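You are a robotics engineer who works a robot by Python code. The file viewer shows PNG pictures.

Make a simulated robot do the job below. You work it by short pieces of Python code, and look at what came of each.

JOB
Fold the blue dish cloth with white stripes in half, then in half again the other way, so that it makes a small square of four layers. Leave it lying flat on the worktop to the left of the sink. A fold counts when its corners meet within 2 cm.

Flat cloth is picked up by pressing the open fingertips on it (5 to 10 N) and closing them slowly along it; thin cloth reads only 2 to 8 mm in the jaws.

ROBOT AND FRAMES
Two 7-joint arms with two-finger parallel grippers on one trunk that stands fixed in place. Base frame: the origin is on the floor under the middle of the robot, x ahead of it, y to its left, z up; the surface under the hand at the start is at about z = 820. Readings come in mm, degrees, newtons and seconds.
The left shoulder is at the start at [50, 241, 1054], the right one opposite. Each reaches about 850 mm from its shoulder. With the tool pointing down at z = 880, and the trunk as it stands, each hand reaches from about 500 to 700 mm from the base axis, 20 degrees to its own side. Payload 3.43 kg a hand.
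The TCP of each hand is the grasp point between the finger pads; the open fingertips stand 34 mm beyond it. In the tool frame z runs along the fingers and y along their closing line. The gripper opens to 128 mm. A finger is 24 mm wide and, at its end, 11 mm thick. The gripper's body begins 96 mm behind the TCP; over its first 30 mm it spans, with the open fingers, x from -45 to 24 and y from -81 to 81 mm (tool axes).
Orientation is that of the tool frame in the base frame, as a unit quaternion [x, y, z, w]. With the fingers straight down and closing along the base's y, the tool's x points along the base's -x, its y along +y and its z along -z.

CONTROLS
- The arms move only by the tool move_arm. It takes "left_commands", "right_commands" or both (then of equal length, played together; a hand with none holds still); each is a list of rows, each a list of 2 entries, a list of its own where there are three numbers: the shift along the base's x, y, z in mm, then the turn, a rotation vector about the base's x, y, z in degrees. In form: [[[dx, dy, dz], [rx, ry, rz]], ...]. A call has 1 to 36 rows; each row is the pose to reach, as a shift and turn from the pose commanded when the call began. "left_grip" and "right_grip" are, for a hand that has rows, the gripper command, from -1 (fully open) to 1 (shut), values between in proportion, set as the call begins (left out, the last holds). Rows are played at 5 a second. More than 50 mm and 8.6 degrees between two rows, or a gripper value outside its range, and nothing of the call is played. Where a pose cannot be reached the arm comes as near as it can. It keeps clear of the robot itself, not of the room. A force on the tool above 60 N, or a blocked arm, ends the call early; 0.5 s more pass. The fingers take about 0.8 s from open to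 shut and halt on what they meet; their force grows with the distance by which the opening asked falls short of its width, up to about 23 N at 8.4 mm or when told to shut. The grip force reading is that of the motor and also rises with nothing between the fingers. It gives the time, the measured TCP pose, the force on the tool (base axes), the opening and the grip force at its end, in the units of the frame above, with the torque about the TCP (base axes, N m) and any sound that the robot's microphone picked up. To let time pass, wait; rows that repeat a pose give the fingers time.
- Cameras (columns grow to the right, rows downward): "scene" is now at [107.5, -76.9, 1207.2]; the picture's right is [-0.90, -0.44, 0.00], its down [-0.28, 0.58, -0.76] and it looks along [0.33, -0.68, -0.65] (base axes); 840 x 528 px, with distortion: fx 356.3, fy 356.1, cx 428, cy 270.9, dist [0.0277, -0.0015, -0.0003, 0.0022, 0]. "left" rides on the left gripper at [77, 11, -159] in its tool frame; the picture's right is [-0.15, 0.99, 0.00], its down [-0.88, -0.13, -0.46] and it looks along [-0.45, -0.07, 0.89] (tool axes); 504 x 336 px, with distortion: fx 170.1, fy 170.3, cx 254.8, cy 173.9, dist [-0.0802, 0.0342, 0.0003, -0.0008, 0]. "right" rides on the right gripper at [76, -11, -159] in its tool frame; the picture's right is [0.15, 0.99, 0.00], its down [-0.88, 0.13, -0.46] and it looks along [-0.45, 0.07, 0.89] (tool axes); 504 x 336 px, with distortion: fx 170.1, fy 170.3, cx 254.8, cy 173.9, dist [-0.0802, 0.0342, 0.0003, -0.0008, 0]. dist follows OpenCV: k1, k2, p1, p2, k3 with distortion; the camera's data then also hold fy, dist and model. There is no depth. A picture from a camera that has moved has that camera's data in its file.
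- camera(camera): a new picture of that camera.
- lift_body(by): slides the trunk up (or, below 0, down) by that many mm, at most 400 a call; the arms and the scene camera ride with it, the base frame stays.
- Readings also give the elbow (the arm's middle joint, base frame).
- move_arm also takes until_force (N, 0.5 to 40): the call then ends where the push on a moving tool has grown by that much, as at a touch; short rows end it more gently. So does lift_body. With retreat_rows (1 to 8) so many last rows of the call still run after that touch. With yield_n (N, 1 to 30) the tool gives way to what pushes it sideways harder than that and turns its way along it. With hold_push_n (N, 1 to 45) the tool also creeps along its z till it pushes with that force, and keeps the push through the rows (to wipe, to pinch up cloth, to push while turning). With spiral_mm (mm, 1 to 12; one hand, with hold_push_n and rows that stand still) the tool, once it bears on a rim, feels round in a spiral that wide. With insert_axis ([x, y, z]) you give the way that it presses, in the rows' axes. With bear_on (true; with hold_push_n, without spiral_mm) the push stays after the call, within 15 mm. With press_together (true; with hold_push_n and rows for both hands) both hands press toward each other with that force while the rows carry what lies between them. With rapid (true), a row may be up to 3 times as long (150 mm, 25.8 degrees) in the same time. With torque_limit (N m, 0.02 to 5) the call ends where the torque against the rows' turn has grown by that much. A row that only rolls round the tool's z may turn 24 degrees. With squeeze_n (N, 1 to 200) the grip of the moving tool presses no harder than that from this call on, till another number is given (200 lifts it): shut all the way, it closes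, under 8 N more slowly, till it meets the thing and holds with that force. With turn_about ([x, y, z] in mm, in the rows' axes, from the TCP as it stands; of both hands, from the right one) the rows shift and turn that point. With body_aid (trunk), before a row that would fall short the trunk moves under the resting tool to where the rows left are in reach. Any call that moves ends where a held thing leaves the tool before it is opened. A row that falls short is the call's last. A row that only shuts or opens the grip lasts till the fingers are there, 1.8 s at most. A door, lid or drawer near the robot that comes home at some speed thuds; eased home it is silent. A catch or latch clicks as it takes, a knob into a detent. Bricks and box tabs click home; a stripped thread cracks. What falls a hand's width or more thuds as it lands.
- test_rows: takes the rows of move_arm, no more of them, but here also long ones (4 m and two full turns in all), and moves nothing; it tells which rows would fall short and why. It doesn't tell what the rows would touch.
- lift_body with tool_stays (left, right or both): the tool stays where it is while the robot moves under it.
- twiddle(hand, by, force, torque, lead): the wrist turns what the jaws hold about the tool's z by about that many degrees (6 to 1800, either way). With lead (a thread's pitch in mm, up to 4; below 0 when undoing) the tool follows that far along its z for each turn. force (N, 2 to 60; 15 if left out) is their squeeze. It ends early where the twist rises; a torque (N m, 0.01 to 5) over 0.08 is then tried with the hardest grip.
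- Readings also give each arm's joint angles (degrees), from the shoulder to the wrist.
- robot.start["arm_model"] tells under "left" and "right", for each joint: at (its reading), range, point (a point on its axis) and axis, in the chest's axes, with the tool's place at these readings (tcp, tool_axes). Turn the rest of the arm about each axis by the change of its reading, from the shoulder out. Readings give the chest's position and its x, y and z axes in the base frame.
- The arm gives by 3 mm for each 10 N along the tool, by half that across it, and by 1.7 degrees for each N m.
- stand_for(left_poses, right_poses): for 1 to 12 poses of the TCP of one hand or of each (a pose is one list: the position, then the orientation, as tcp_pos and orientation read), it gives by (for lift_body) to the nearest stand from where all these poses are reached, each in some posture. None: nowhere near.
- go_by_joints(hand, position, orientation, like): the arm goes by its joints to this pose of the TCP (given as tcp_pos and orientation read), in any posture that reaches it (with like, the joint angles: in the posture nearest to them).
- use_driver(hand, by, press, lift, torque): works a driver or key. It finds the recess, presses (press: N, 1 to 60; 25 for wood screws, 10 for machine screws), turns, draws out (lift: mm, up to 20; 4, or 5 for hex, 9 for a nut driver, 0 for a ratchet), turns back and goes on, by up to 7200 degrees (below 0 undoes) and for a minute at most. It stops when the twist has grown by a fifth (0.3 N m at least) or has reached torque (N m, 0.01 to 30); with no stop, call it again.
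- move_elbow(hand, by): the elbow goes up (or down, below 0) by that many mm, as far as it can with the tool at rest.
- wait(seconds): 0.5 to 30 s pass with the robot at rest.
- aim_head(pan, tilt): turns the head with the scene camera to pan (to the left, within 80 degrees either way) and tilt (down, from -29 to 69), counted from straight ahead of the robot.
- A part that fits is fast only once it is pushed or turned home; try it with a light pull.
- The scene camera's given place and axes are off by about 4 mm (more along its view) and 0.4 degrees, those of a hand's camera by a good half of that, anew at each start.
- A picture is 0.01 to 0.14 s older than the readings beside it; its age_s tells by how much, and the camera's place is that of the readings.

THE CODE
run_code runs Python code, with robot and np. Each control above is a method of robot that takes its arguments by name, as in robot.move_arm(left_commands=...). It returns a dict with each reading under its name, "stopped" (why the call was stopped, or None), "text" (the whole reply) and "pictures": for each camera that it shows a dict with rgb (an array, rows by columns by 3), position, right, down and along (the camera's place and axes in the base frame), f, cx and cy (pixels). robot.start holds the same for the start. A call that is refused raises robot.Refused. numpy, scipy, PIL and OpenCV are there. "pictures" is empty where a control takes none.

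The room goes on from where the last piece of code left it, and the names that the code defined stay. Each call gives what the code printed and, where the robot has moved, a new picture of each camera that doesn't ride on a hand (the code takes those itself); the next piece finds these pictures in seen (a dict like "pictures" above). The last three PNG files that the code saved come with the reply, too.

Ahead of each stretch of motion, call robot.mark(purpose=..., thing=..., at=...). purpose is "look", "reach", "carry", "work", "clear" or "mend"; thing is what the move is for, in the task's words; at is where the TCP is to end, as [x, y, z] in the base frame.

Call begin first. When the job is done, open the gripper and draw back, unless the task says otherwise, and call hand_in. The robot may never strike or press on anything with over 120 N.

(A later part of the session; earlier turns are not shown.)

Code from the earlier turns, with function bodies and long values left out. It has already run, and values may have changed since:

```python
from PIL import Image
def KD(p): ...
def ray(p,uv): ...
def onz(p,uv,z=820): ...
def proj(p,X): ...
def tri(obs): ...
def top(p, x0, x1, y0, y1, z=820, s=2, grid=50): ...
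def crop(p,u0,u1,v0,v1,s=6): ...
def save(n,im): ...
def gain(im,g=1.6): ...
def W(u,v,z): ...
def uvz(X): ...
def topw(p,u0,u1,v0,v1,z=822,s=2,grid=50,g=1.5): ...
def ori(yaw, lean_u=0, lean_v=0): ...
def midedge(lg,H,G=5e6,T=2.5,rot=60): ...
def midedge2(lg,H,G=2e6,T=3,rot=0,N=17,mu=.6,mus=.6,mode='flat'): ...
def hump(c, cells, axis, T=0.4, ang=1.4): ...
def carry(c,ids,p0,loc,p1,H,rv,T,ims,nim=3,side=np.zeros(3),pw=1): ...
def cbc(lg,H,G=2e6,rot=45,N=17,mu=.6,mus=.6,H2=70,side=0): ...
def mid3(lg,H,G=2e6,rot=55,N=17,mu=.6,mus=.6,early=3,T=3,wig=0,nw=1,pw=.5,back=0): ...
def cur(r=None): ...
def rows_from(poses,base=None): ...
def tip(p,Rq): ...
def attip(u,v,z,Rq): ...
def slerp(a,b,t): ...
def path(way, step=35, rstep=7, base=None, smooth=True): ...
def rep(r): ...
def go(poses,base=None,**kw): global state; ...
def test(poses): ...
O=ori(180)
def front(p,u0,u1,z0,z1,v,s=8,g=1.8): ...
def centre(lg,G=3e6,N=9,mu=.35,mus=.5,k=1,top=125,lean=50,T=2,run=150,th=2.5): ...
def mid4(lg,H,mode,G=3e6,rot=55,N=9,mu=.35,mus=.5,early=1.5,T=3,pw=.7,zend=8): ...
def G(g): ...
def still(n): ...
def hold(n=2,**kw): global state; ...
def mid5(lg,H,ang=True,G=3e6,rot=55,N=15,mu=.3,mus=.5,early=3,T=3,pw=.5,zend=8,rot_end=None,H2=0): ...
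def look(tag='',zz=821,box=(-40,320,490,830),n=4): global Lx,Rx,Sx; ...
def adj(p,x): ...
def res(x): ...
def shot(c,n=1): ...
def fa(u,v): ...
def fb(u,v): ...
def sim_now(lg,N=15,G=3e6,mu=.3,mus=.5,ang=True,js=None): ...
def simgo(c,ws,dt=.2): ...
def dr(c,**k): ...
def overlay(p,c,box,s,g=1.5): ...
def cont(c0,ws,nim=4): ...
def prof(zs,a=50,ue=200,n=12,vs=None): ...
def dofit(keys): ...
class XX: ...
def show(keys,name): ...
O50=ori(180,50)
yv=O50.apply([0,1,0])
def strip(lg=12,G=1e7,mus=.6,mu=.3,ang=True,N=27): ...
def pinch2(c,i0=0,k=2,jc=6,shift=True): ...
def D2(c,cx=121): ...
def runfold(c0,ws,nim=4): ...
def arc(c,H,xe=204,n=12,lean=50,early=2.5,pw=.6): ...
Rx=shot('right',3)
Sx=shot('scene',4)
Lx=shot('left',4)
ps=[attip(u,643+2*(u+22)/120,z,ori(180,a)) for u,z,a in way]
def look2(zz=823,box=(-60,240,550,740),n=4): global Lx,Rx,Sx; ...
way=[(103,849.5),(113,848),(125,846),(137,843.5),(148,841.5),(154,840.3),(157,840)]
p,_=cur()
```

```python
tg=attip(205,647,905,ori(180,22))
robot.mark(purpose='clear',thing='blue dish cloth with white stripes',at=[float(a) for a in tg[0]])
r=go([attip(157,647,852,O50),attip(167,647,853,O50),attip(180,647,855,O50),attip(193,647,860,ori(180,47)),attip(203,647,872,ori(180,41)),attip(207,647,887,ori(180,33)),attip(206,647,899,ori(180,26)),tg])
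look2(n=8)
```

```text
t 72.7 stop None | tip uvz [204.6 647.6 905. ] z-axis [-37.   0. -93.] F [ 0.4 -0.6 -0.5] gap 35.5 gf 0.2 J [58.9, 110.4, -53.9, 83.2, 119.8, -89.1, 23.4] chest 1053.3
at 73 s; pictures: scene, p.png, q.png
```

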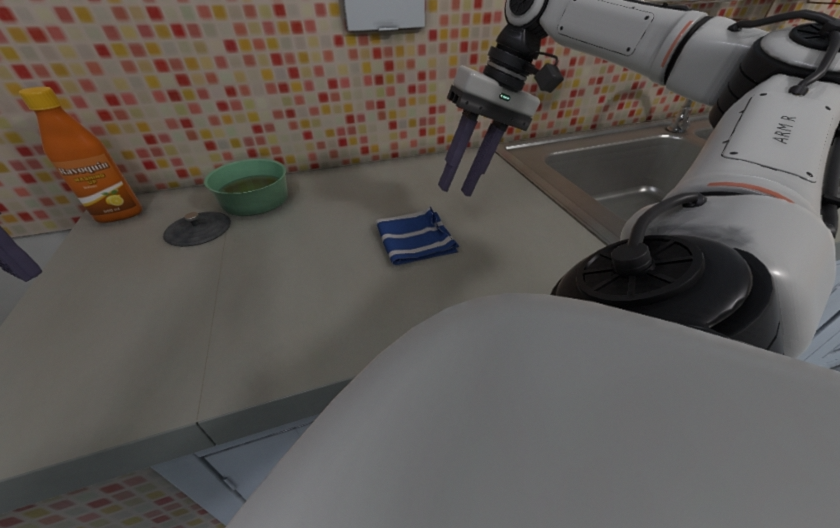

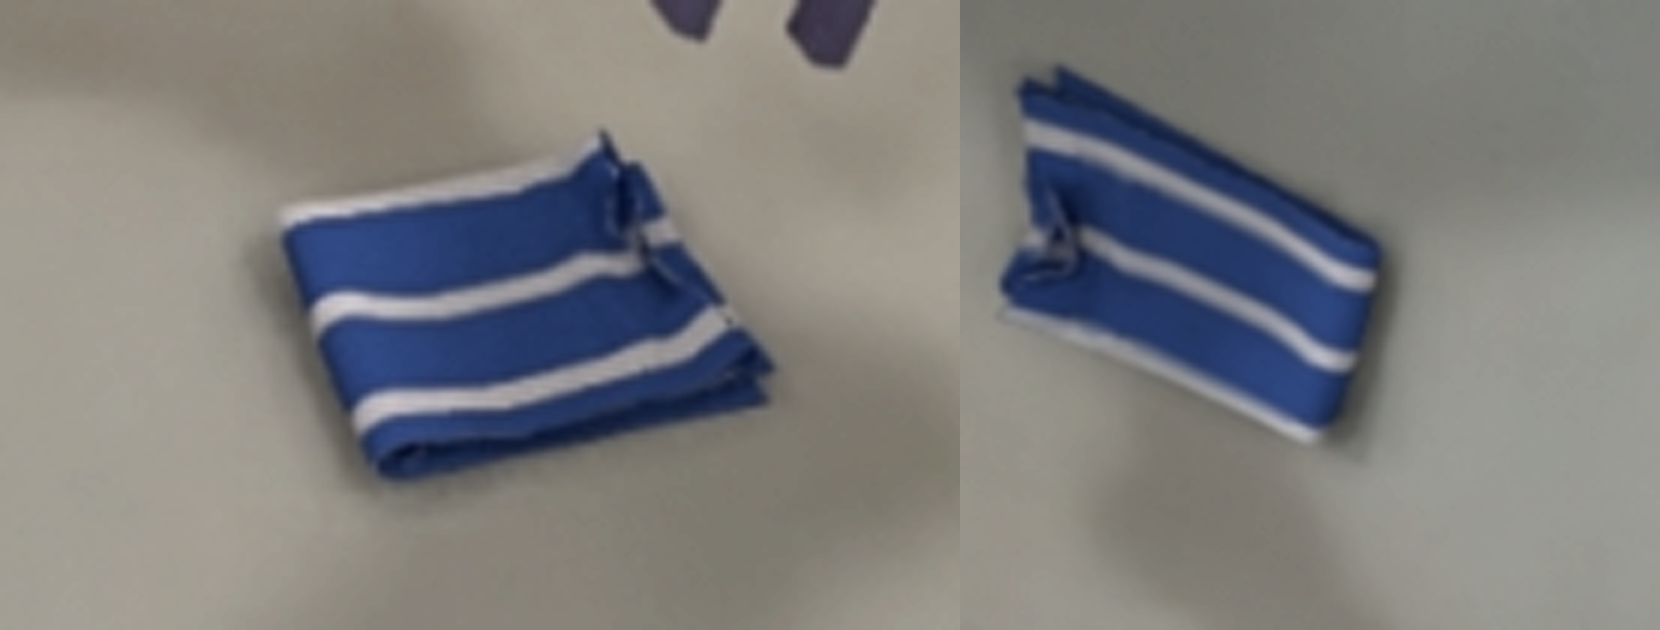

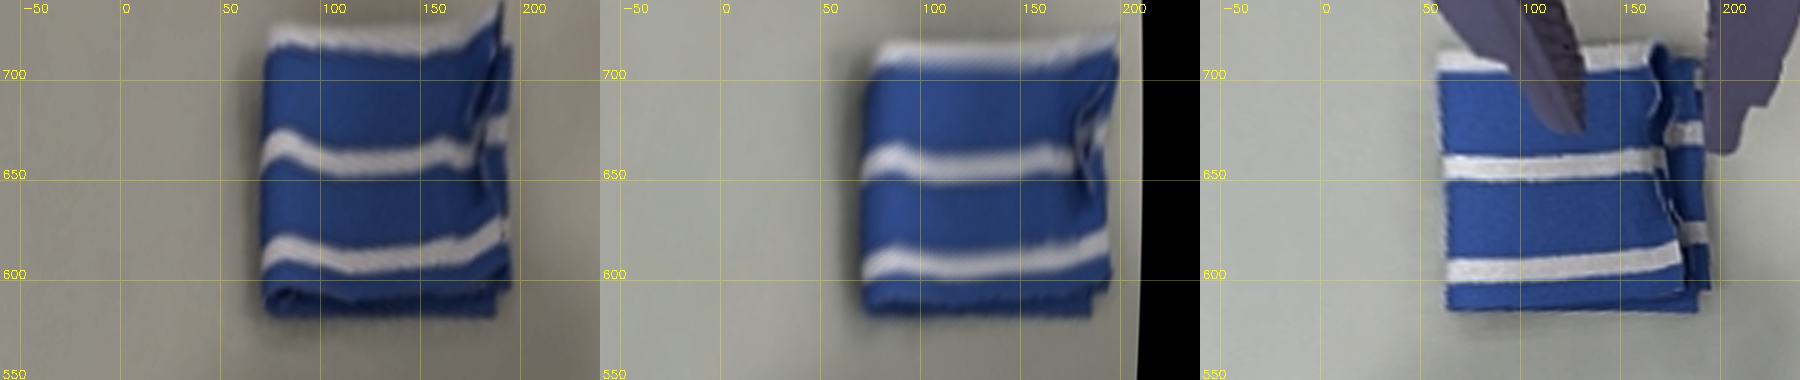

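```python
SF,LF,RF=shot('scene',12),shot('left',12),shot('right',12)
save('a.png',np.hstack([gain(crop(SF,415,470,200,262,14),2.0),gain(crop(LF,0,50,76,138,14),1.7)]))
save('b.png',np.hstack([topw(p,130,220,570,745,z=821,s=5,grid=10,g=1.9) for p in (SF,LF,RF)]))
print([uvz(p['position']) for p in (SF,LF,RF)])
uv=proj(RF,W(170,645,825))[0].astype(int);print(uv)
save('c.png',gain(crop(RF,uv[0]-45,uv[0]+75,uv[1]-55,uv[1]+50,9),1.7))
```

```text
[array([ -19.8,  135.2, 1205.9]), array([-223.1,  287.6, 1235.2]), array([ 285.9,  568.3, 1080.1])]
[255 138]
at 73 s; pictures: a.png, b.png, c.png
```

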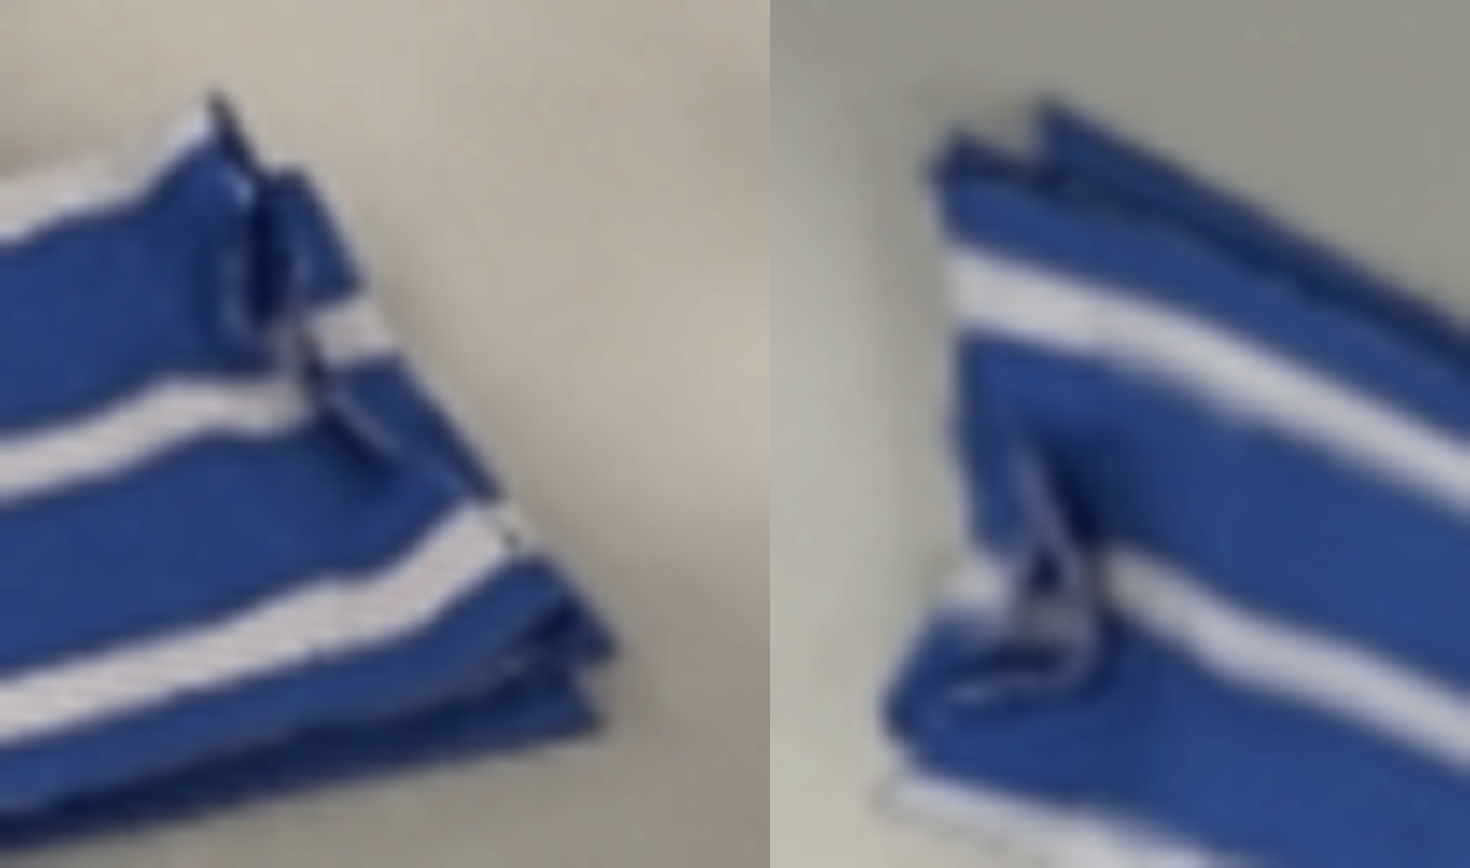

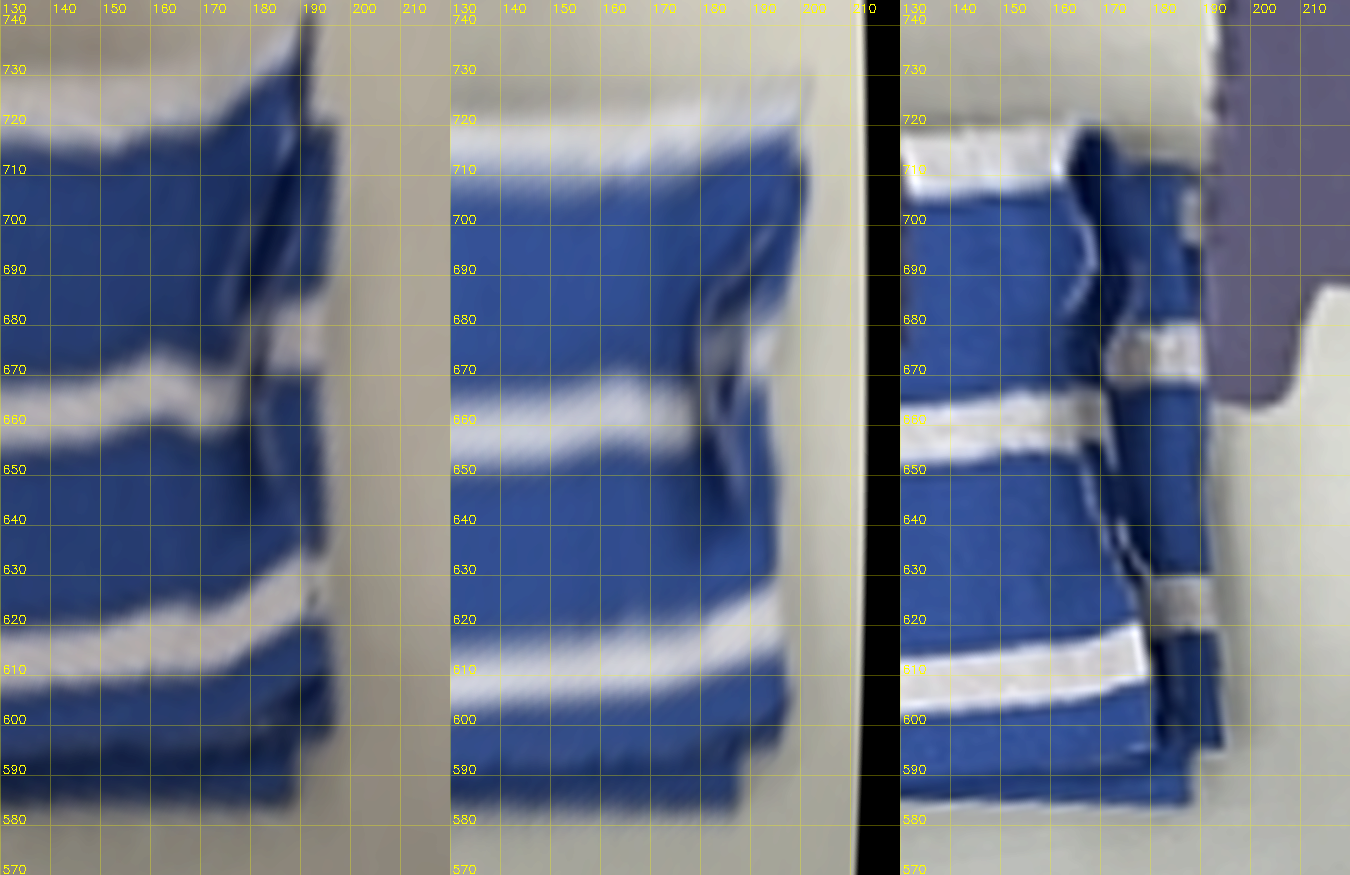

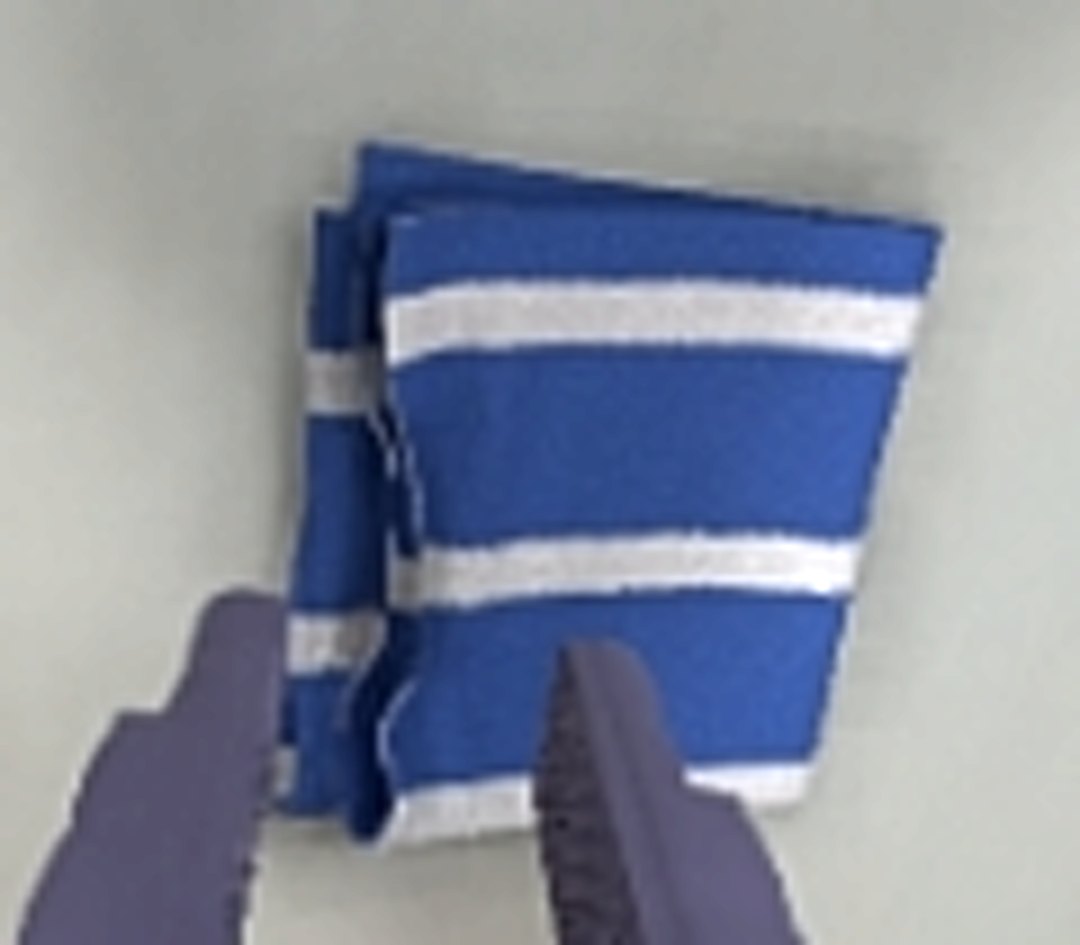

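```python
robot.mark(purpose='work',thing='blue dish cloth with white stripes',at=[float(a) for a in attip(175,668,826,O)[0]])
way=[(198,650,900,19),(184,655,886,13),(168,661,868,7),(155,666,851,2),(148,668,839,0),(147,668,833,0),(150,668,831,0),(156,668,830.7,0),(162,668,830.7,0),(165,668,830.7,0)]
r=go([attip(u,v,z,ori(180,a)) for u,v,z,a in way],right_grip=G(3))
def look3(n=8):
    global Sx,Lx,Rx
    Sx=shot('scene',n);Lx=shot('left',n);Rx=shot('right',n)
    uv=np.clip(proj(Rx,W(140,645,825))[0].astype(int),[70,55],[430,280])
    save('p.png',np.hstack([gain(crop(Sx,370,470,198,273,8),1.9),gain(crop(Lx,0,100,72,172,6),1.6),gain(crop(Rx,uv[0]-70,uv[0]+70,uv[1]-50,uv[1]+50,6),1.5)]))
    save('q.png',np.hstack([topw(p,55,235,565,745,z=821,s=3.3,grid=20,g=1.8) for p in (Sx,Lx,Rx)]))
look3()
```

```text
t 75.2 stop None | tip uvz [166.  668.1 831. ] z-axis [  -0.    0. -100.] F [-0.2  0.2 -0.6] gap 3.2 gf 0.1 J [47.2, 93.0, -41.1, 88.5, 91.8, -96.1, 41.5] chest 1053.3
at 75 s; pictures: scene, q.png
```

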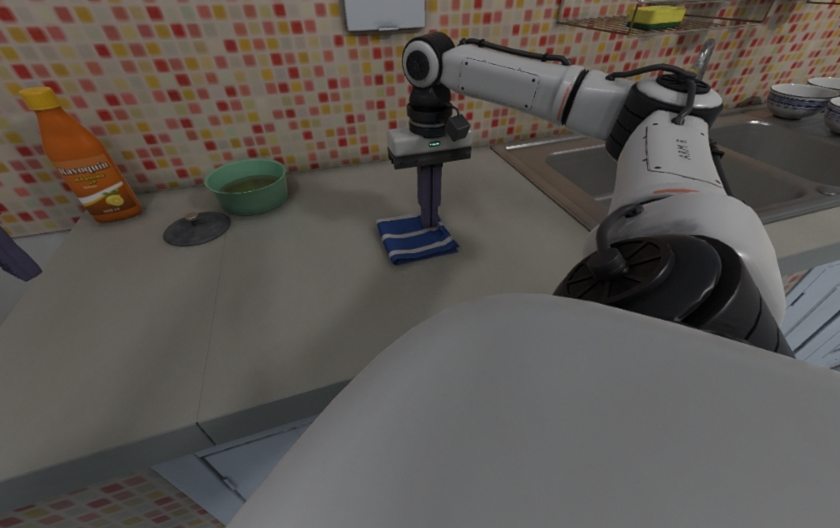

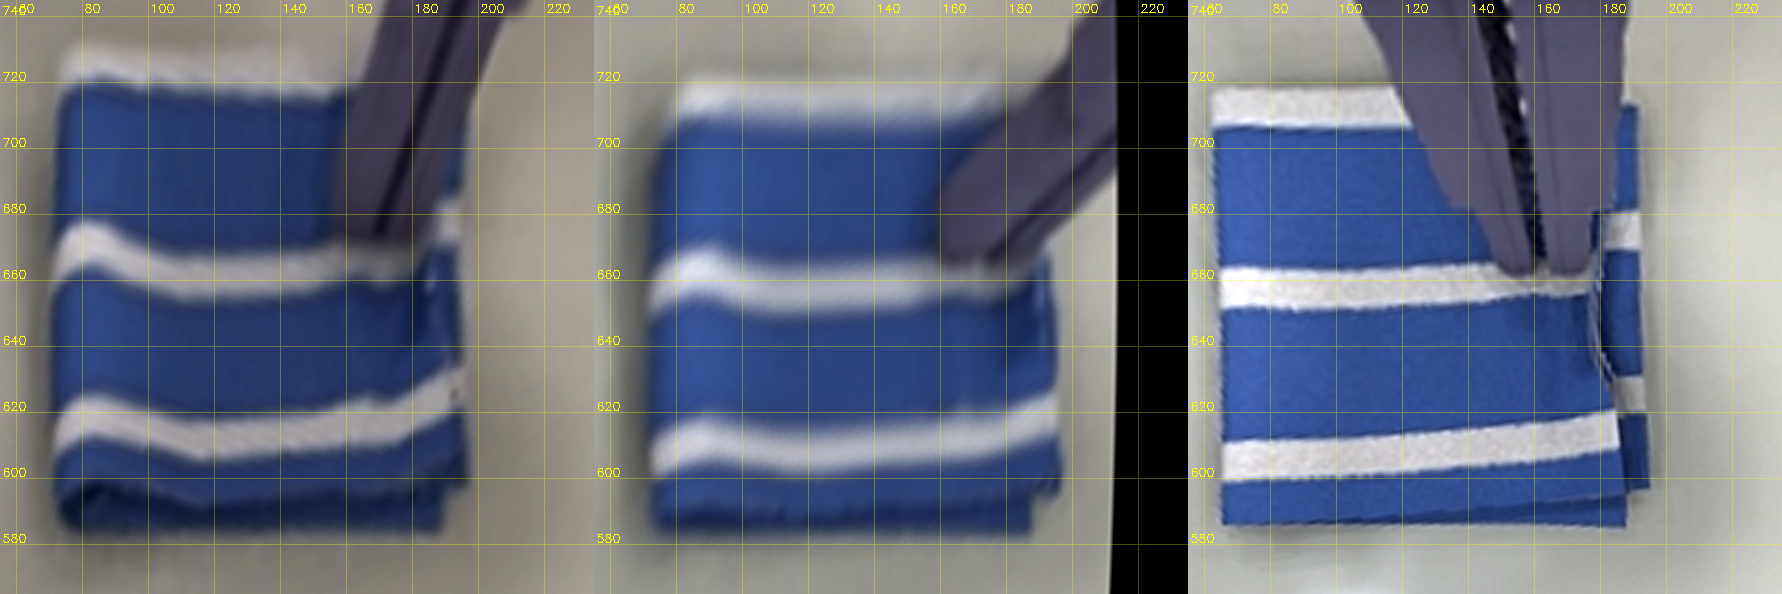

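```python
r=go([attip(u,668,z,O) for u,z in [(169,830.7),(174,830.3),(178,829.5),(179,829)]])
p,Rq=cur()
r=go([(p+[0,0,-d],O) for d in (2,3,3,3,3)],hold_push_n=6)
Rp=shot('right',3)
tg=attip(182,662,880,O)
robot.mark(purpose='clear',thing='blue dish cloth with white stripes',at=[float(a) for a in tg[0]])
r=go([attip(179,668,832,O),attip(180,667,846,O),attip(181,665,864,O),attip(182,663,876,O),tg])
look3()
im=Image.open('p.png');im.save('p1.png')
```

```text
t 76.4 stop None | tip uvz [180.4 667.6 829.6] z-axis [   0.    0. -100.] F [ 1.1  0.1 -0.3] gap 3.2 gf 0.1 J [46.4, 95.5, -42.6, 88.3, 93.6, -94.0, 39.6] chest 1053.3
t 77.6 stop None | tip uvz [179.4 667.8 823.5] z-axis [  -0.    1. -100.] F [ 0.1 -1.1  5.8] gap 3.2 gf 0.1 J [46.0, 95.5, -43.0, 88.3, 93.6, -93.0, 39.6] chest 1053.3
t 79.0 stop None | tip uvz [183.4 662.5 877.7] z-axis [   1.   -0. -100.] F [-0.7 -0.1  0.4] gap 3.0 gf 0.1 J [50.0, 93.7, -35.7, 87.1, 91.8, -104.9, 39.8] chest 1053.3
at 79 s; pictures: scene, q.png
```

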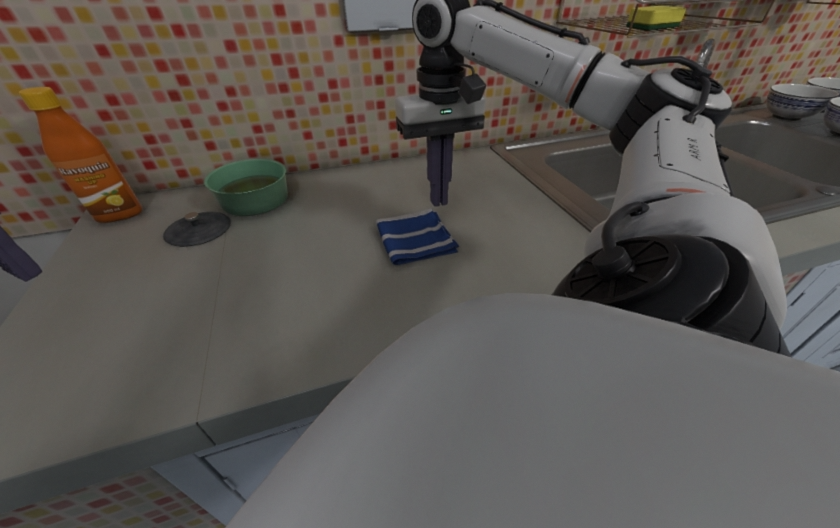

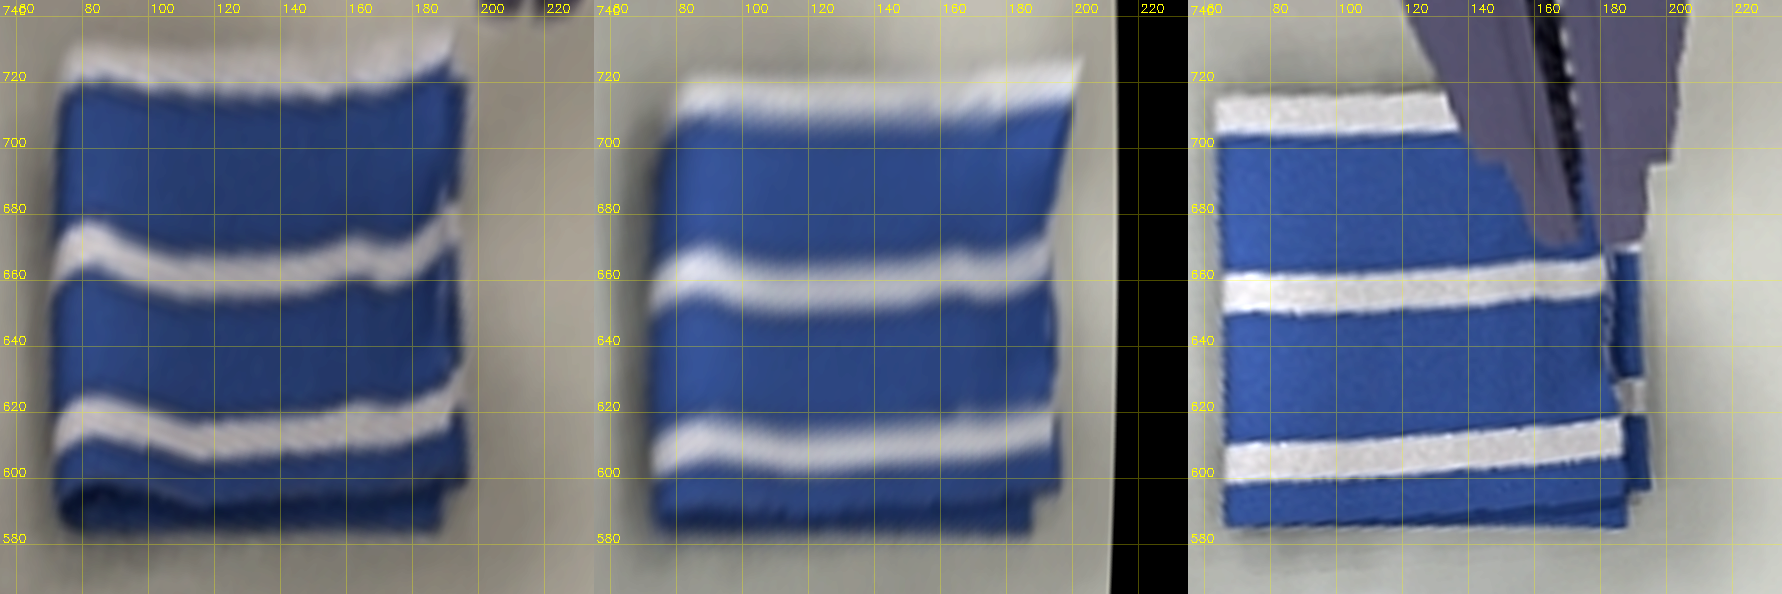

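```python
SG,LG,RG=shot('scene',14),shot('left',14),shot('right',14)
print([uvz(p['position']) for p in (SG,LG,RG)])
save('f1.png',np.hstack([gain(crop(SG,368,468,200,272,10),2.0),gain(crop(LG,0,90,76,166,8),1.7)]))
save('f2.png',np.hstack([topw(p,160,210,572,622,z=821,s=12,grid=10,g=2.0) for p in (SG,LG,RG)]))
# heights from the parallax between scene and left views (apparent spots read at z=821)
def T2(a,b,pa,pb):
    X,e=tri([(pa,proj(pa,W(*a,821.))[0]),(pb,proj(pb,W(*b,821.))[0])]);return uvz(X),e
print('top far corner',T2((192,736),(203,727),SG,LG))
print('fold crest',T2((81,671),(89,664.5),SG,LG))
print('flat middle',T2((130,661),(133,657.5),SG,LG))
```

```text
[array([ -20. ,  135.2, 1205.9]), array([-223.2,  287.6, 1235.2]), array([ 191.9,  586.1, 1070. ])]
top far corner (array([181. , 704.3, 841.9]), [array([ 0.1, -0.3]), array([ 0.4, -0. ])])
fold crest (array([ 77.2, 650.3, 836.2]), [array([ 0.1, -0.2]), array([ 0.2, -0. ])])
flat middle (array([127.3, 651.6, 827.8]), [array([-0.,  0.]), array([-0.1,  0. ])])
at 79 s; pictures: f1.png, f2.png
```

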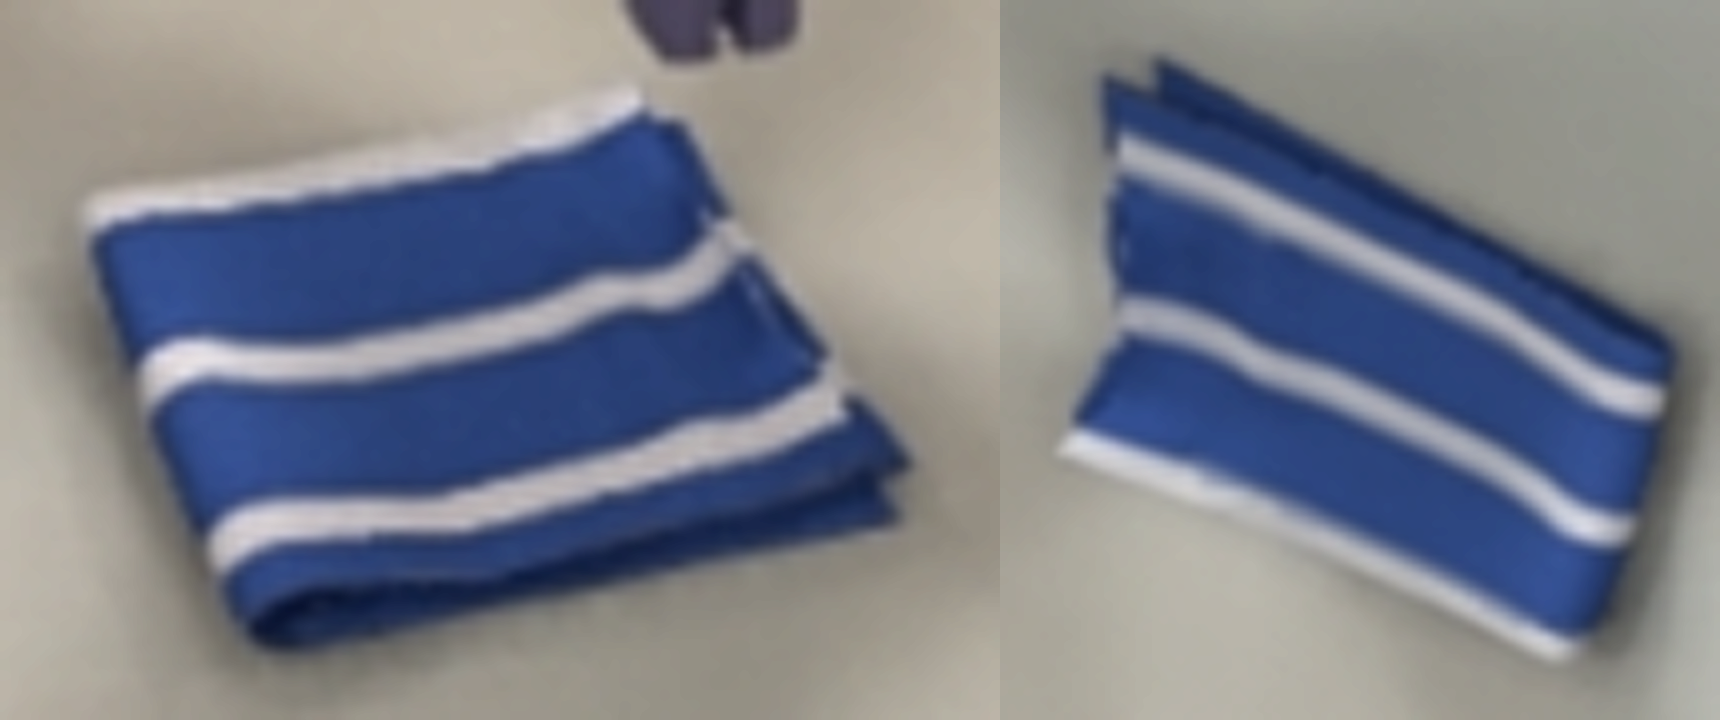

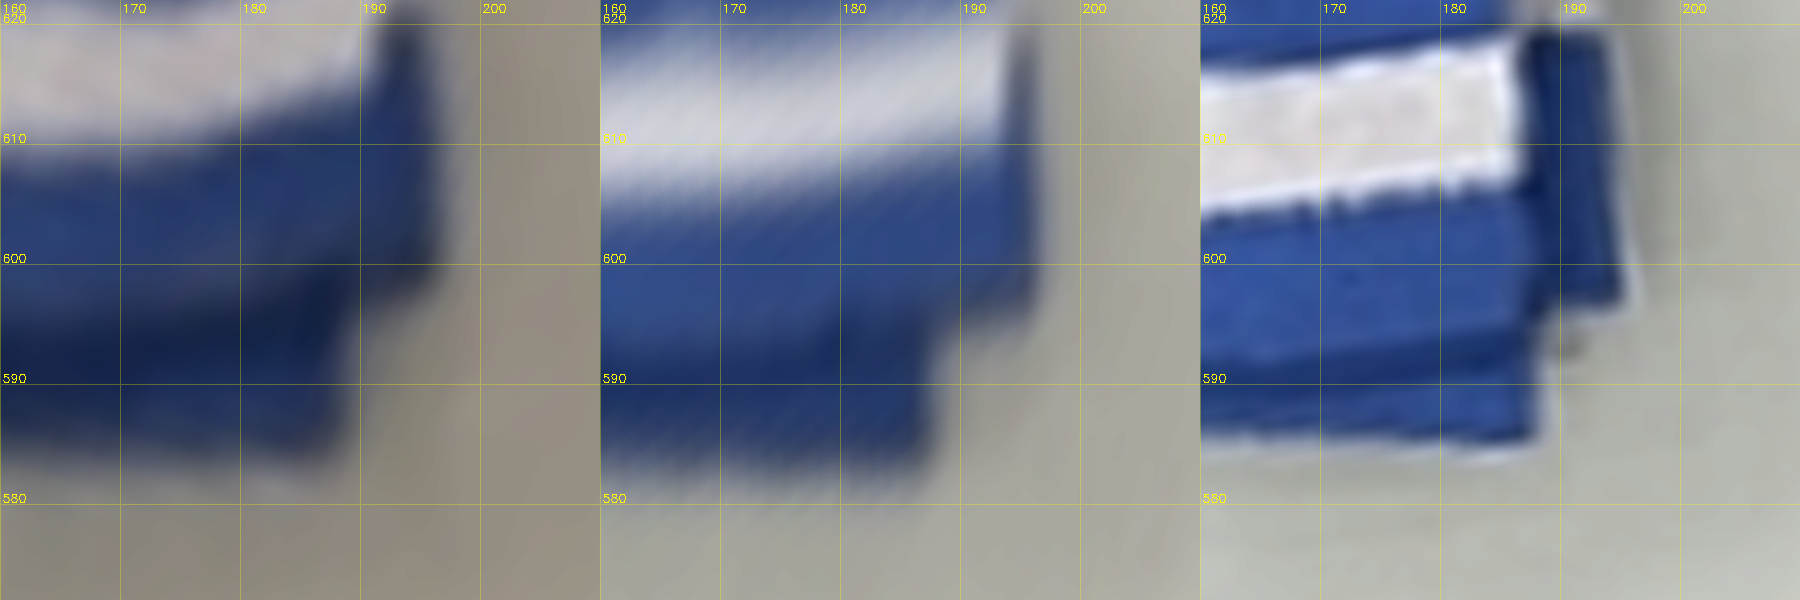

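```python
robot.mark(purpose='work',thing='blue dish cloth with white stripes',at=[float(a) for a in attip(178,694,825,O)[0]])
r=go([attip(182,670,874,O),attip(180,683,865,O),attip(178,692,853,O),attip(178,694,842,O),attip(178,694,834,O),attip(178,694,830,O)])
p,Rq=cur()
r=go([(p+[0,0,-d],O) for d in (2,3,3,3,3,3)],hold_push_n=7)
tg=attip(215,625,945,O)
robot.mark(purpose='clear',thing='blue dish cloth with white stripes',at=[float(a) for a in tg[0]])
r=go([attip(178,694,833,O),attip(178,693,850,O),attip(180,689,866,O)])
r=go([attip(184,680,884,O),attip(194,662,908,O),attip(205,643,929,O),attip(212,630,941,O),tg],right_grip=-1)
SG,LG,RG=shot('scene',14),shot('left',14),shot('right',14)
print([uvz(p['position']) for p in (SG,LG,RG)])
save('g1.png',np.hstack([gain(crop(SG,368,468,200,272,10),2.0),gain(crop(LG,0,90,76,166,8),1.7)]))
save('g2.png',np.hstack([topw(p,55,235,565,745,z=821,s=3.3,grid=20,g=1.8) for p in (SG,LG,RG)]))
```

```text
t 80.5 stop None | tip uvz [177.1 693.  829.4] z-axis [  -0.   -0. -100.] F [-0.   0.1  1.3] gap 3.3 gf 0.1 J [46.8, 88.4, -37.0, 80.0, 87.5, -99.5, 35.9] chest 1053.3
t 82.0 stop None | tip uvz [176.3 694.3 825.1] z-axis [  -0.   -0. -100.] F [-0.2 -0.9  4.9] gap 3.0 gf 0.1 J [46.0, 88.6, -37.5, 80.2, 87.9, -98.2, 36.0] chest 1053.3
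t 83.1 stop None | tip uvz [180.5 687.9 862.6] z-axis [   1.    1. -100.] F [ 0.6 -0.1  0. ] gap 3.0 gf 0.1 J [49.7, 88.4, -33.9, 81.1, 85.9, -105.5, 36.6] chest 1053.3
t 84.6 stop None | tip uvz [215.6 624.9 944.7] z-axis [  -1.    0. -100.] F [ 1.3 -0.6  0.2] gap 127.8 gf 0.1 J [48.2, 103.9, -28.7, 90.5, 100.2, -109.8, 38.2] chest 1053.1
[array([ -19.9,  135.2, 1204.7]), array([-223.3,  287.5, 1235.4]), array([ 228.2,  548.4, 1139.4])]
at 85 s; pictures: scene, g1.png, g2.png
```

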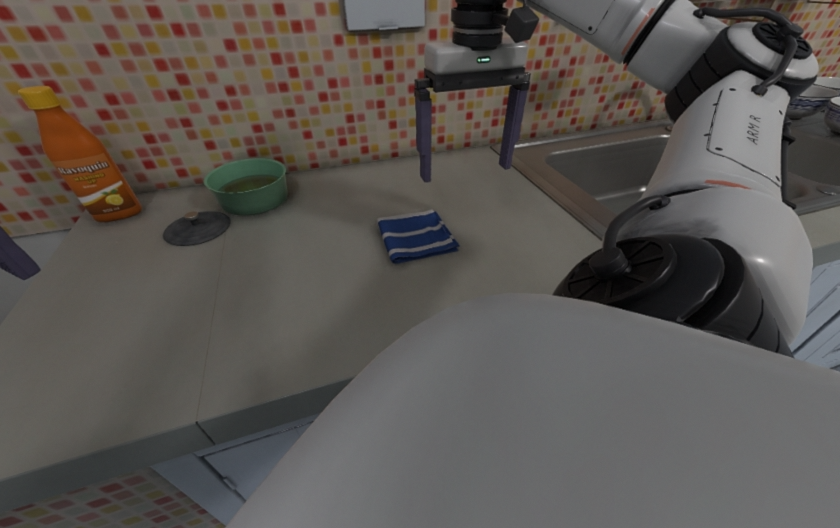

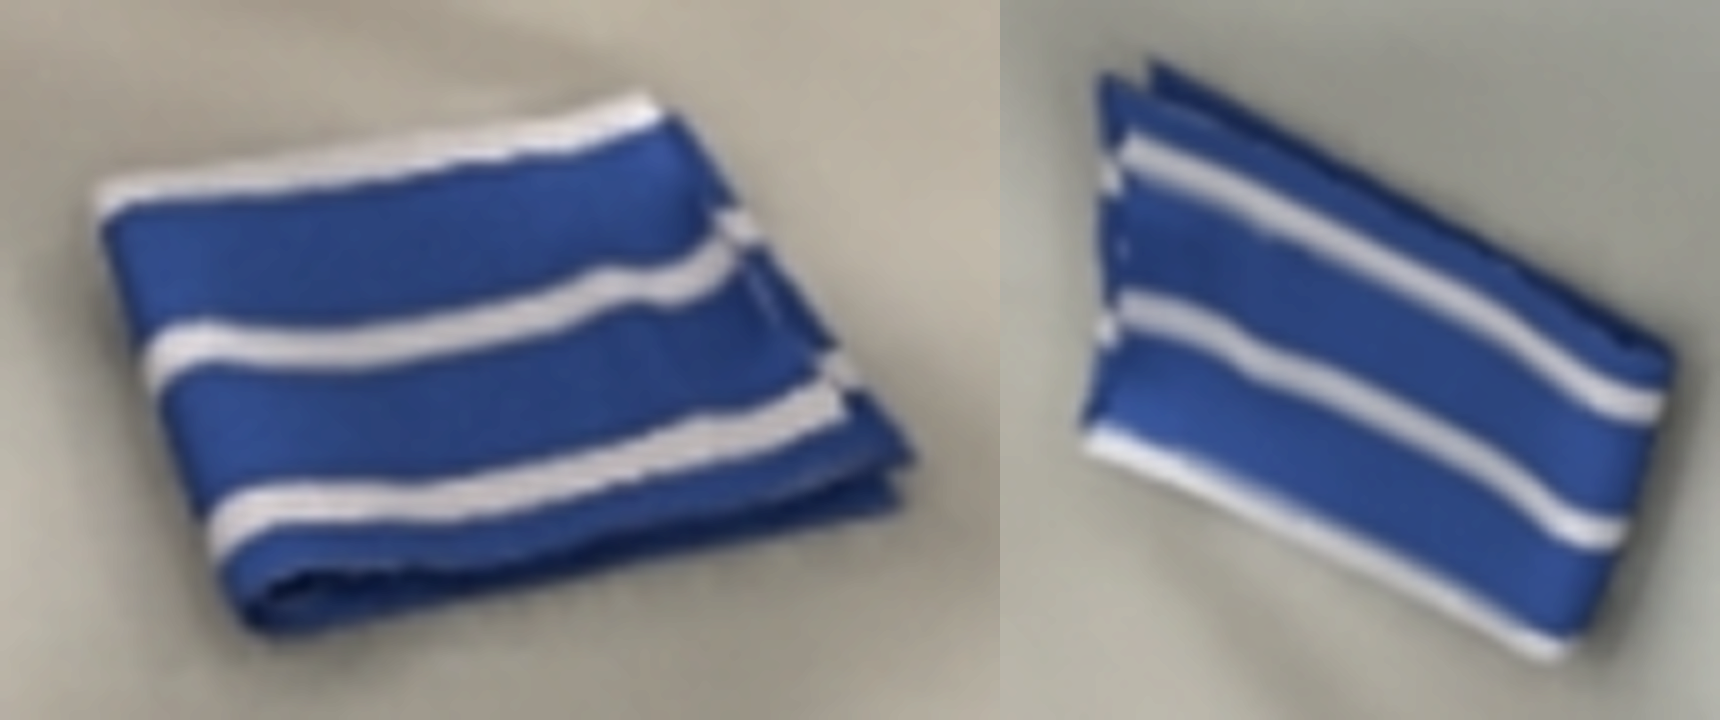

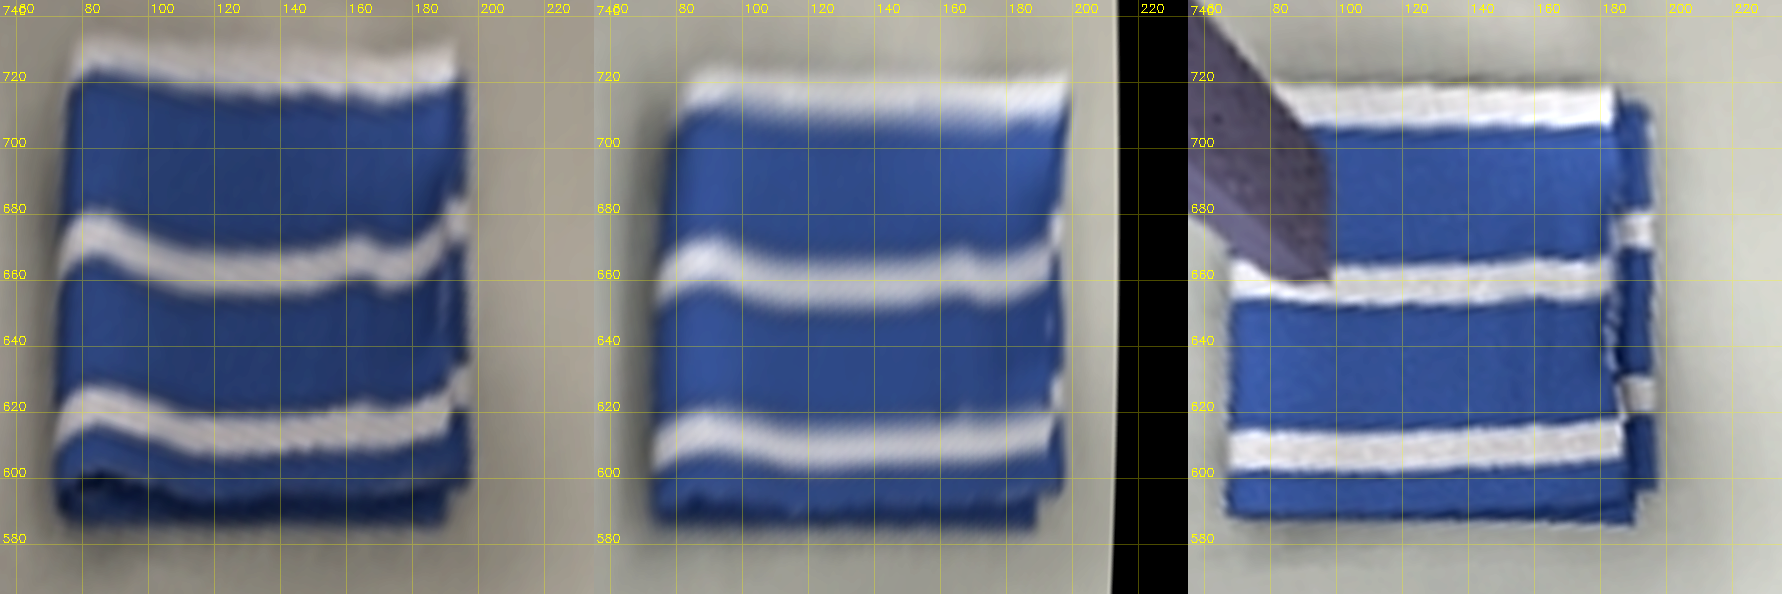

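Request:
hand_in()

```text
Handed in.
```

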